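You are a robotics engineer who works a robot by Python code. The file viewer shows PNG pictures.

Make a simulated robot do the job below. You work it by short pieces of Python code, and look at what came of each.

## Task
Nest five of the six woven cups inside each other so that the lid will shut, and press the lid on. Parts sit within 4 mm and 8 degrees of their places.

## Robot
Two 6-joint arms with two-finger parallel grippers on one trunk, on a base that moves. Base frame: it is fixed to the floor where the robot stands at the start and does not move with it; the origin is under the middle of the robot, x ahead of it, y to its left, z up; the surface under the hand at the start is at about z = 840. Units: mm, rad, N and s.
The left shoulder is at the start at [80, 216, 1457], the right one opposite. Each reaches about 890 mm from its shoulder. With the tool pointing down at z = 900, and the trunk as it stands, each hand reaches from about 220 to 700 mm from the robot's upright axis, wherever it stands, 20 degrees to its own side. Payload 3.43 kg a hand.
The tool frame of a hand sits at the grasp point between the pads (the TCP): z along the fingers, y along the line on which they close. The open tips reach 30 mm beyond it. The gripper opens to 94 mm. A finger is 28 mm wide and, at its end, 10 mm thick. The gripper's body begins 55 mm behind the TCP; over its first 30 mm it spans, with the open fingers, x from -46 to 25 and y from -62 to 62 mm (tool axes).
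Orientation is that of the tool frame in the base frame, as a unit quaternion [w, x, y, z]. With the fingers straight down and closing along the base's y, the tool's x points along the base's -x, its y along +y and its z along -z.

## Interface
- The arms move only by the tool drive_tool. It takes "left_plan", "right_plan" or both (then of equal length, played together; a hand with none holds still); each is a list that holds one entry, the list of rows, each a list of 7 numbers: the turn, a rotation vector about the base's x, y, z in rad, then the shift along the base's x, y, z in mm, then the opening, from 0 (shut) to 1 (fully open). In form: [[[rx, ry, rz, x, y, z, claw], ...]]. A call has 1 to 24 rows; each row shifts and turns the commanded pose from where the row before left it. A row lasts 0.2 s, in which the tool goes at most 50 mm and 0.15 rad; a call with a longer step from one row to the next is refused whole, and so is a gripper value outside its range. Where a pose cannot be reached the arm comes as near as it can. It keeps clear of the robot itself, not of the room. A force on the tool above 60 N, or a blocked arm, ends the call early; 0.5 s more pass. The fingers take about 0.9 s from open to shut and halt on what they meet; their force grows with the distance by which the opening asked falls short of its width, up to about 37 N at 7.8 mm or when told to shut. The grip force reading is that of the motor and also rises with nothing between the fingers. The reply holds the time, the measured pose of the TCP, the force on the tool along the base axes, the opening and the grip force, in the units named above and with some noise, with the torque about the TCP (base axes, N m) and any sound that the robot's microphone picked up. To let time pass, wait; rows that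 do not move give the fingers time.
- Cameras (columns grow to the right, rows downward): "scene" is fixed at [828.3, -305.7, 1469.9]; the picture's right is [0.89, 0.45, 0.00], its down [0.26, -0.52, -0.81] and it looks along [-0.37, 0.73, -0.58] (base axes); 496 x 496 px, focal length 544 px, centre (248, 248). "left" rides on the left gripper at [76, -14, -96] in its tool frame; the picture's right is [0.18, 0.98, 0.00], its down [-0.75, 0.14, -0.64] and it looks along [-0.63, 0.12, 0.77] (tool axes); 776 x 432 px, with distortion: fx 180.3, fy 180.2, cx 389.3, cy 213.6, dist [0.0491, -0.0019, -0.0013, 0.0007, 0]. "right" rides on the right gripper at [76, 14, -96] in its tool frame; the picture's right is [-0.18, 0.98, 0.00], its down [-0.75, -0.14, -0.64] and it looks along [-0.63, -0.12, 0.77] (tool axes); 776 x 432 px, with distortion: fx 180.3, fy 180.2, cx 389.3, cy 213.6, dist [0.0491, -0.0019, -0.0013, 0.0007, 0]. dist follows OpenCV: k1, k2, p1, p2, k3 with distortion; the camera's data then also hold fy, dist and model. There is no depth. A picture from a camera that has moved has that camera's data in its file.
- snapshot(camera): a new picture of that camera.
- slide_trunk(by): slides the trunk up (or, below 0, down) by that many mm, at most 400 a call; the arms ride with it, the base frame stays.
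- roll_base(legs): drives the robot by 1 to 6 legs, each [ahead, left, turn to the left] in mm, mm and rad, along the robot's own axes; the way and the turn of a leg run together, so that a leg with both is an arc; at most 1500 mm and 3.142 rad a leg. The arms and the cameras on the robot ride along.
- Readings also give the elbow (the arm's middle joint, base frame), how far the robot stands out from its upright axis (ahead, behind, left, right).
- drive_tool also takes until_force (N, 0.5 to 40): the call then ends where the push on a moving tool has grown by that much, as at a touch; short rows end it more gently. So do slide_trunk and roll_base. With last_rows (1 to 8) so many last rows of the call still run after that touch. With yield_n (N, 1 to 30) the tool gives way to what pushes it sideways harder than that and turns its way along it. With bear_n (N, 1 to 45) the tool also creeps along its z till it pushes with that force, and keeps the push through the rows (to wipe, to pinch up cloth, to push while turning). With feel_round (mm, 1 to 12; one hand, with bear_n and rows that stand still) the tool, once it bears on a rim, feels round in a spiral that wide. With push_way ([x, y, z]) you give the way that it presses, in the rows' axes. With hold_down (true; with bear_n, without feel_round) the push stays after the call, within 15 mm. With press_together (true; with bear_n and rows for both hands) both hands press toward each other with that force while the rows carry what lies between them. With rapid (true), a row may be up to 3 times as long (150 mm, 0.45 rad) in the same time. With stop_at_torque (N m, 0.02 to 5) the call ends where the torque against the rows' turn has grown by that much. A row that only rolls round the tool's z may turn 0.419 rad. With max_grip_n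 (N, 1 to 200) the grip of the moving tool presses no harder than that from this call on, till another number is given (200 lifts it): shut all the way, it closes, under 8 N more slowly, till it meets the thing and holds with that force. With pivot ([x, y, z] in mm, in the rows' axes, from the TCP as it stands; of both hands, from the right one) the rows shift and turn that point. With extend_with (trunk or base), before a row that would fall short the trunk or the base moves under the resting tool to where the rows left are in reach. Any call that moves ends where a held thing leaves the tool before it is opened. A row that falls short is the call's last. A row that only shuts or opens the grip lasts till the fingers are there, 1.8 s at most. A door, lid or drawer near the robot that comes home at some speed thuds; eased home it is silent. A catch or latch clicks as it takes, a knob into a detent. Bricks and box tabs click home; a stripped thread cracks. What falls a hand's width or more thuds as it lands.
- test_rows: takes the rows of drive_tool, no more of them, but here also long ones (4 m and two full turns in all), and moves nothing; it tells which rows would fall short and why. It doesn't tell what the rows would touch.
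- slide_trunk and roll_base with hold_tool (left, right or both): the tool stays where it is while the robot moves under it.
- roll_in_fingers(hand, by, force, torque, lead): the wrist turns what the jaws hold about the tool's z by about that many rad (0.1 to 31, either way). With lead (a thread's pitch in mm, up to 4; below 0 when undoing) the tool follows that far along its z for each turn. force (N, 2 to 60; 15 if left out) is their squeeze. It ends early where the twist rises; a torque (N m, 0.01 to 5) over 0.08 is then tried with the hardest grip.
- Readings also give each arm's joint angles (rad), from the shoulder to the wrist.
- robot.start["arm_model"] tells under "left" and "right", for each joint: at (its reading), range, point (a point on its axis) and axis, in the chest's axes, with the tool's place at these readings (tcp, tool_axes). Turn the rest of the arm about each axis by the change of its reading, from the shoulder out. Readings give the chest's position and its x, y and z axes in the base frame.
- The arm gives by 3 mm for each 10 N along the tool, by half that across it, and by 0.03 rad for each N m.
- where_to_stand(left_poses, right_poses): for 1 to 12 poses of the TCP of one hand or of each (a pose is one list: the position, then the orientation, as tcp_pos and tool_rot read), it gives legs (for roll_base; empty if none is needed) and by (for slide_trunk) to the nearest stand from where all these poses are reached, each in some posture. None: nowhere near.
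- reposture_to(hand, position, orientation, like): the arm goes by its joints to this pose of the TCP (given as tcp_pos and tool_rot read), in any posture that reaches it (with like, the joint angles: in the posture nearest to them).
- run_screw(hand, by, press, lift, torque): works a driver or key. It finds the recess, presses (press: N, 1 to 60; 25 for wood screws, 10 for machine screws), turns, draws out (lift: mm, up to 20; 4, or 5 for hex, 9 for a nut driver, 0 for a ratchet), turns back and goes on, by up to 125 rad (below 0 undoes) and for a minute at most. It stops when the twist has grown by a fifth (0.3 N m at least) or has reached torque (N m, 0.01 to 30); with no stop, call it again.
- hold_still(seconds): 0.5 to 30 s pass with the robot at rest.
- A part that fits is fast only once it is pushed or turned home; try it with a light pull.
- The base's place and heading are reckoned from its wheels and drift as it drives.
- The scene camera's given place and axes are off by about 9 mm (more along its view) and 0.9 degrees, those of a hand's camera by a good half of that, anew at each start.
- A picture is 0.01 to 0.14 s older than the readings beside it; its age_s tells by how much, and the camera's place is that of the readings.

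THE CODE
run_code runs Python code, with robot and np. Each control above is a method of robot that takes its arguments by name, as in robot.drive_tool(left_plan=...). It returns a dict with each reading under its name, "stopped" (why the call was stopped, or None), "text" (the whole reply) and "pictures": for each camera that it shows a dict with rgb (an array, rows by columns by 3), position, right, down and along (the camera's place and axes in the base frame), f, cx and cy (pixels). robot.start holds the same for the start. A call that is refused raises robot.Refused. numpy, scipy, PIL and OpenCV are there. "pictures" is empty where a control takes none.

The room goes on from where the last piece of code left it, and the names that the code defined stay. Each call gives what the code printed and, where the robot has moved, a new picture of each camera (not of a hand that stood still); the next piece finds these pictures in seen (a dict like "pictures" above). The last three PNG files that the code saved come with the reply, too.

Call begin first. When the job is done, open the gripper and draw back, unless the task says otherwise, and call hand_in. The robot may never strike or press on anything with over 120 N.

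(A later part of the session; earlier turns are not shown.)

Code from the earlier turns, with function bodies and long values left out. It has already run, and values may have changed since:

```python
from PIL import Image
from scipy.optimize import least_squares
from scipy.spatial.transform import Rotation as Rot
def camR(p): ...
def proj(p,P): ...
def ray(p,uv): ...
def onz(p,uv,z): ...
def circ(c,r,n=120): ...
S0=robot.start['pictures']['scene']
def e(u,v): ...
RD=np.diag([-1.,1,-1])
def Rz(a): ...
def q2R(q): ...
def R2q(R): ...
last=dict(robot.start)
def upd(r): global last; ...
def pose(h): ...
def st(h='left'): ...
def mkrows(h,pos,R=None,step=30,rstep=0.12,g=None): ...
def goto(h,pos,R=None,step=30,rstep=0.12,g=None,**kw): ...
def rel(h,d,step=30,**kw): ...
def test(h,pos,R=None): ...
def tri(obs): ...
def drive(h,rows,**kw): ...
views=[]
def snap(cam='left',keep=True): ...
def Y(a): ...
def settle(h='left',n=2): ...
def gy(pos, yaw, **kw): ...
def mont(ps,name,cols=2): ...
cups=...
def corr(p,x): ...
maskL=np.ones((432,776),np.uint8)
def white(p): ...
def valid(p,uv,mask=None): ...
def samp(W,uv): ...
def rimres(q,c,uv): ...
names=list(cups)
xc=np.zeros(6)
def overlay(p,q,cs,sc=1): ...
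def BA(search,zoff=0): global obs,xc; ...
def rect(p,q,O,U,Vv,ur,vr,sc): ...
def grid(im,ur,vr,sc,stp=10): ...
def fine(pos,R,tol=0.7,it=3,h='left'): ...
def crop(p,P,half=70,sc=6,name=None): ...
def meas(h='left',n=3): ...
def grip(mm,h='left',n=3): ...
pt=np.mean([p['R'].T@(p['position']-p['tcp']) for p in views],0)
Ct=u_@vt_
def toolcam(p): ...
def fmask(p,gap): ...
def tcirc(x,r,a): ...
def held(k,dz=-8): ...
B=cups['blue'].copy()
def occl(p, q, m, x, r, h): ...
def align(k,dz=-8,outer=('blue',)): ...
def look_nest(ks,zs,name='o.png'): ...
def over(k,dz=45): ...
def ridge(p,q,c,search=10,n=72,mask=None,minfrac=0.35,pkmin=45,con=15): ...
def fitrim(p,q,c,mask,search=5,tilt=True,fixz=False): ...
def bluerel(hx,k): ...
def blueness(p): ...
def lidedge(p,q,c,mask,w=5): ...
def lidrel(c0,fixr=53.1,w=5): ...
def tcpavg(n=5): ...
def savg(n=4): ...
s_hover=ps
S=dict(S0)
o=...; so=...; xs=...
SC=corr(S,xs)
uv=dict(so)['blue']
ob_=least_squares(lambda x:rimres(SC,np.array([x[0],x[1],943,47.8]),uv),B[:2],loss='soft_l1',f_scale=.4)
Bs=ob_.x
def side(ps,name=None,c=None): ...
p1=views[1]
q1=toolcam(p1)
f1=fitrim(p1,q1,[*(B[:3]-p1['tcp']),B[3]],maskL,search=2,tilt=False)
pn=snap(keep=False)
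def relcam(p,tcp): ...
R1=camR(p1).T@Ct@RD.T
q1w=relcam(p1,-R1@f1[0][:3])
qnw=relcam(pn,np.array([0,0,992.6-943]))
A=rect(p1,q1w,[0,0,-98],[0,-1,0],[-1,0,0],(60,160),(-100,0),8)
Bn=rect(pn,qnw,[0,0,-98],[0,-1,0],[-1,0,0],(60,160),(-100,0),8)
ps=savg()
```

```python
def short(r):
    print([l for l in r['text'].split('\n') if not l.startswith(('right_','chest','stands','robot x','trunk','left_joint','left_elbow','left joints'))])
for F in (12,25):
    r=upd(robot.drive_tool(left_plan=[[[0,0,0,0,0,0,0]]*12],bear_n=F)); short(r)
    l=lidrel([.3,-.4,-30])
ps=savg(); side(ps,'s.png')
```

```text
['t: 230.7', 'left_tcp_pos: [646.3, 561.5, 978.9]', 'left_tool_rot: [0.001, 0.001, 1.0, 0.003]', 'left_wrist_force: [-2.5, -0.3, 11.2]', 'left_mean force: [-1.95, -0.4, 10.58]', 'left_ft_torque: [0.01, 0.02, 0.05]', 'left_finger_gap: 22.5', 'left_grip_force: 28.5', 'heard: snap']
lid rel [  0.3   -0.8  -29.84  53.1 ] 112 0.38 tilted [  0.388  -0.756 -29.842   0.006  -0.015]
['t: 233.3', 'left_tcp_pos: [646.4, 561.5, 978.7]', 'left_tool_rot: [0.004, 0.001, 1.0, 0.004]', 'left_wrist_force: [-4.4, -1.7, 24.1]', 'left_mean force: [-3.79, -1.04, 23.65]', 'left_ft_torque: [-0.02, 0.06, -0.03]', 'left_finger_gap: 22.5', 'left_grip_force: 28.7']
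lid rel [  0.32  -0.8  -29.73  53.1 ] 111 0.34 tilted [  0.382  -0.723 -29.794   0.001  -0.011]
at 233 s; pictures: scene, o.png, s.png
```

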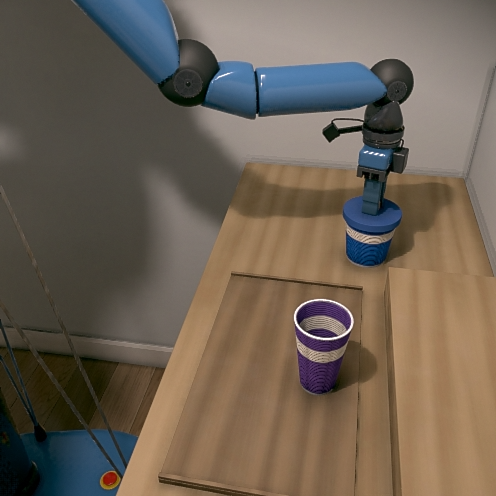

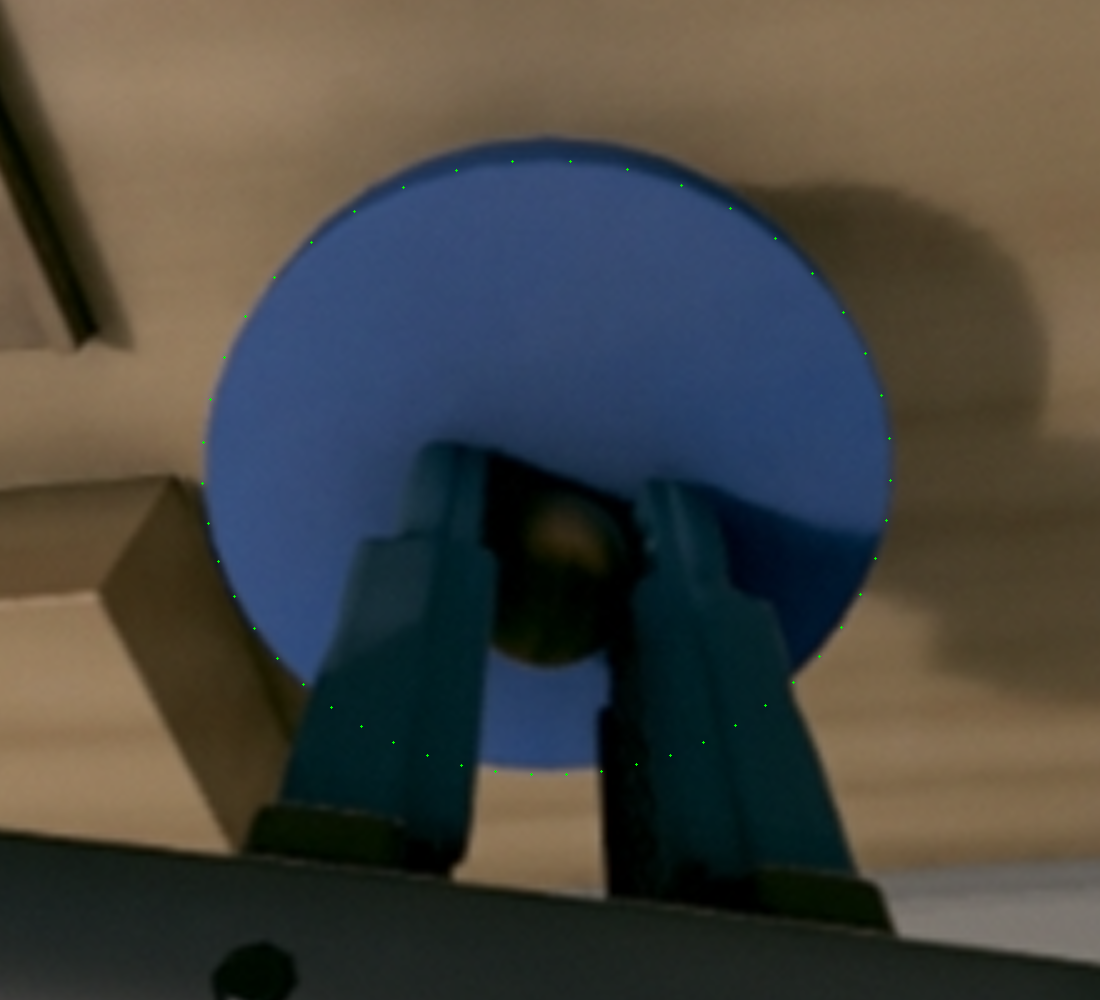

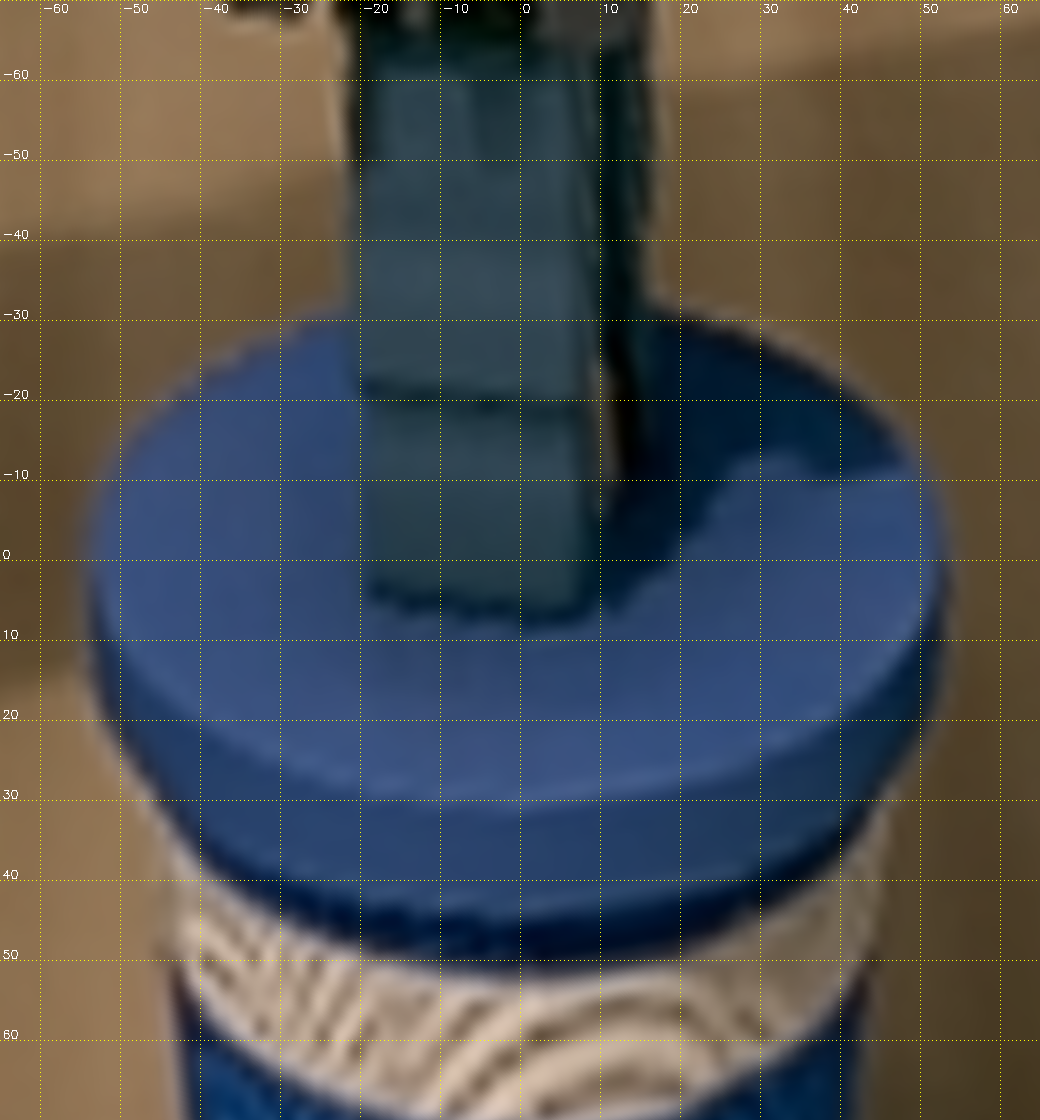

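```python
r=settle(n=3); short(r)
for i in range(4):
    if last['left_mean force'][2]<4: break
    rel('left',[0,0,min(4,0.25*last['left_mean force'][2])],step=2); r=settle(n=3); short(r)
r=grip(50,n=4); short(r)
r=rel('left',[0,0,45],step=8); short(r)
rel('left',[30,0,0],step=15,); r=drive('left',[[0,0,0,0,0,0,1.0]]*3); st()
tcp,R=pose('left'); l=lidrel(np.array([647,562.5,947.5])-tcp); print('lid world',(tcp+l).round(1))
goto('left',[560,560,1040],Y(0),step=30); goto('left',[500,600,1050],Y(0),step=30); settle(); st()
ps=savg(); side(ps,'s.png')
print('purple',fitrim(ps,SC,cups['purple'],np.ones((496,496),np.uint8),search=2,tilt=False,fixz=True),cups['purple'])
```

```text
['t: 234.0', 'left_tcp_pos: [646.4, 561.5, 978.7]', 'left_tool_rot: [0.004, 0.001, 1.0, 0.004]', 'left_wrist_force: [-4.0, -2.1, 24.5]', 'left_mean force: [-4.18, -0.96, 23.89]', 'left_ft_torque: [-0.04, 0.05, -0.04]', 'left_finger_gap: 22.5', 'left_grip_force: 28.9']
['t: 235.2', 'left_tcp_pos: [646.5, 561.7, 978.7]', 'left_tool_rot: [0.003, 0.0, 1.0, 0.001]', 'left_wrist_force: [-3.6, -1.3, 18.2]', 'left_mean force: [-3.12, -1.16, 18.59]', 'left_ft_torque: [0.02, 0.06, -0.02]', 'left_finger_gap: 22.5', 'left_grip_force: 29.1']
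['t: 236.5', 'left_tcp_pos: [646.7, 562.0, 978.7]', 'left_tool_rot: [0.003, 0.0, 1.0, 0.0]', 'left_wrist_force: [-1.6, -1.1, 9.1]', 'left_mean force: [-1.34, -1.71, 9.31]', 'left_ft_torque: [0.05, -0.01, 0.0]', 'left_finger_gap: 22.5', 'left_grip_force: 29.0']
['t: 237.8', 'left_tcp_pos: [646.6, 562.9, 977.5]', 'left_tool_rot: [0.002, 0.0, 1.0, -0.001]', 'left_wrist_force: [-0.4, -1.0, 6.0]', 'left_mean force: [-0.54, -1.19, 5.93]', 'left_ft_torque: [0.03, -0.01, 0.0]', 'left_finger_gap: 22.5', 'left_grip_force: 28.8']
['t: 238.9', 'left_tcp_pos: [646.6, 563.2, 977.6]', 'left_tool_rot: [0.002, 0.0, 1.0, -0.002]', 'left_wrist_force: [-0.4, -1.6, 4.1]', 'left_mean force: [-0.12, -1.16, 4.46]', 'left_ft_torque: [-0.03, -0.01, -0.02]', 'left_finger_gap: 22.5', 'left_grip_force: 28.9']
['t: 241.2', 'left_tcp_pos: [647.0, 563.1, 977.5]', 'left_tool_rot: [0.001, 0.0, 1.0, -0.002]', 'left_wrist_force: [0.1, -0.2, 0.2]', 'left_mean force: [-0.09, 0.01, 0.15]', 'left_ft_torque: [0.0, -0.01, 0.02]', 'left_finger_gap: 50.4', 'left_grip_force: 0.0']
['t: 242.7', 'left_tcp_pos: [647.9, 561.7, 1019.7]', 'left_tool_rot: [0.001, 0.0, 1.0, -0.002]', 'left_wrist_force: [-0.2, 0.0, -0.2]', 'left_ft_torque: [0.0, 0.01, 0.02]', 'left_finger_gap: 50.4', 'left_grip_force: 0.1']
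t 245.1 stop None pos [677.6, 560.5, 1021.9] rot [0.001, 0.0, 1.0, -0.002] F [0.6, -0.6, -0.1] T [0.0, -0.02, 0.01] gap 94.0 gf 0.0
lid rel [-28.97  -0.05 -72.93  53.1 ] 150 0.57 tilted [-28.697  -0.201 -71.957  -0.01    0.098]
lid world [648.6 560.5 949. ]
t 248.0 stop None pos [499.9, 602.1, 1048.1] rot [0.002, 0.0, 1.0, 0.002] F [0.7, -1.1, -0.8] T [0.02, 0.01, -0.01] gap 94.0 gf 0.0
purple (array([676.719, 215.122, 976.879,  -0.   ,  -0.   ]), 180, 0.05) [676.86291523 215.05342609 976.88268771  37.9622272 ]
at 248 s; pictures: scene, left, o.png, s.png
```

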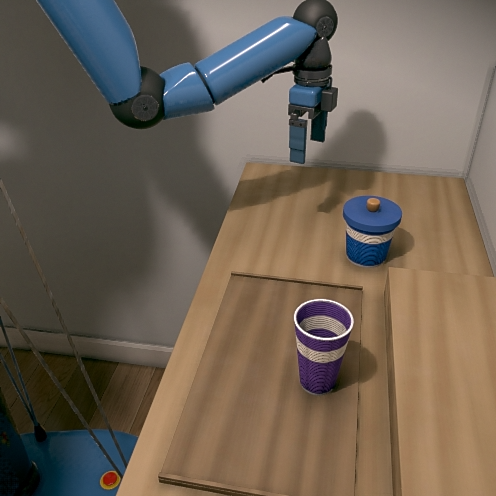

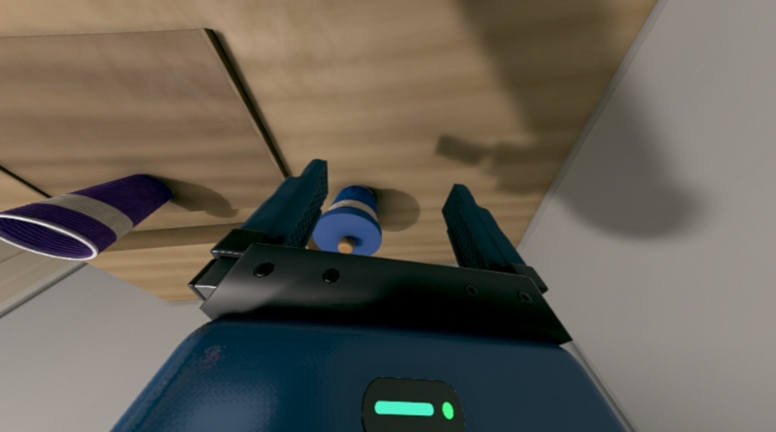

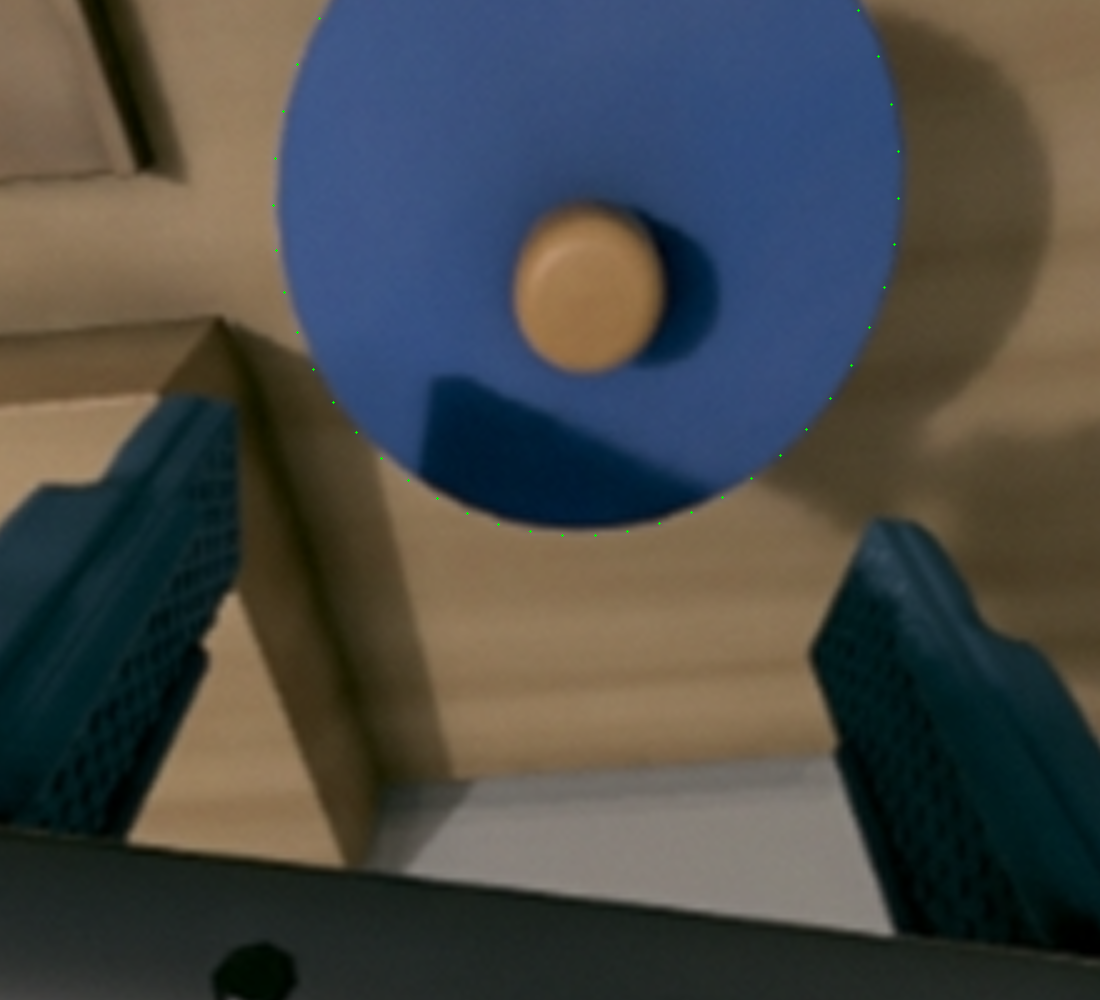

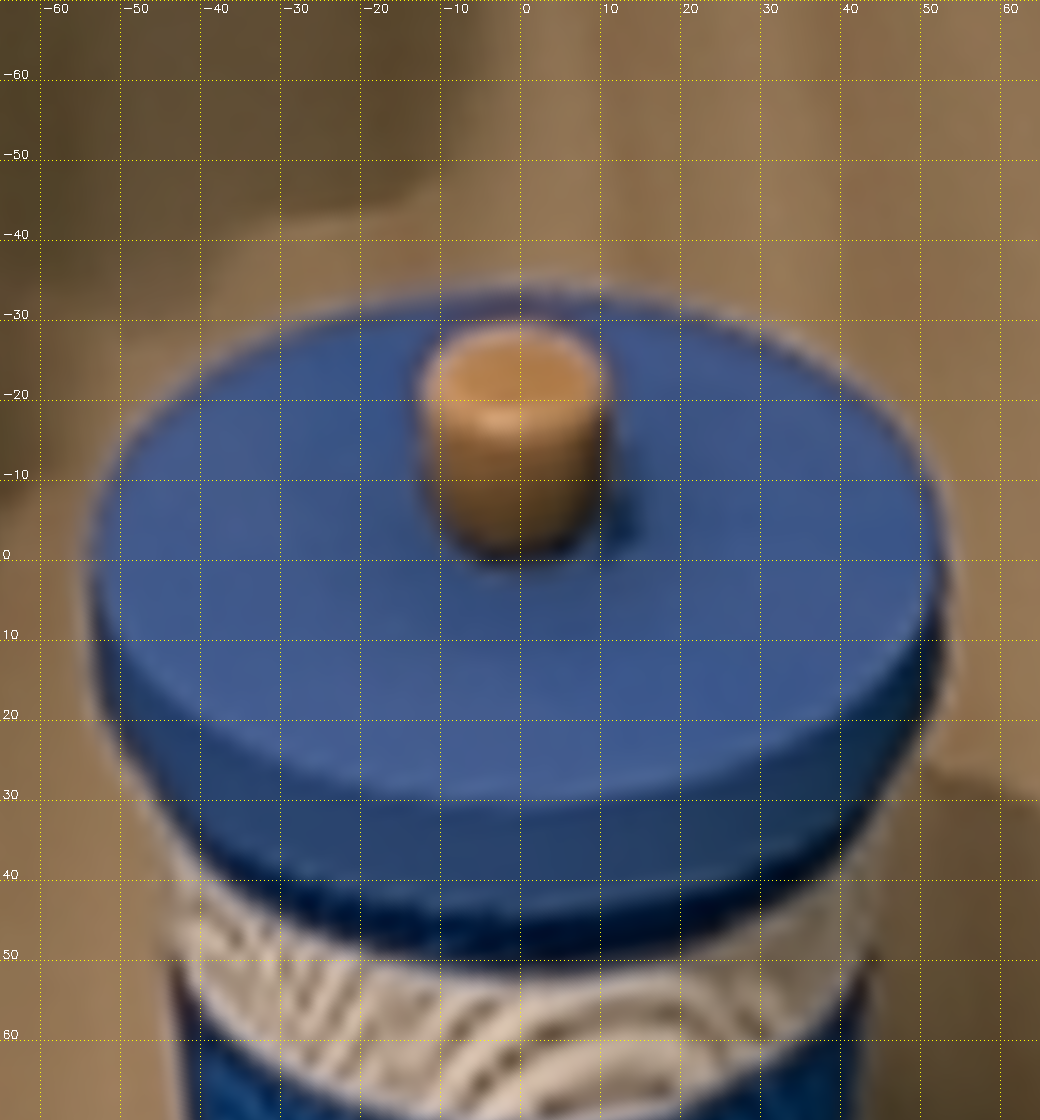

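Request:
hand_in()

```text
Handed in.
```

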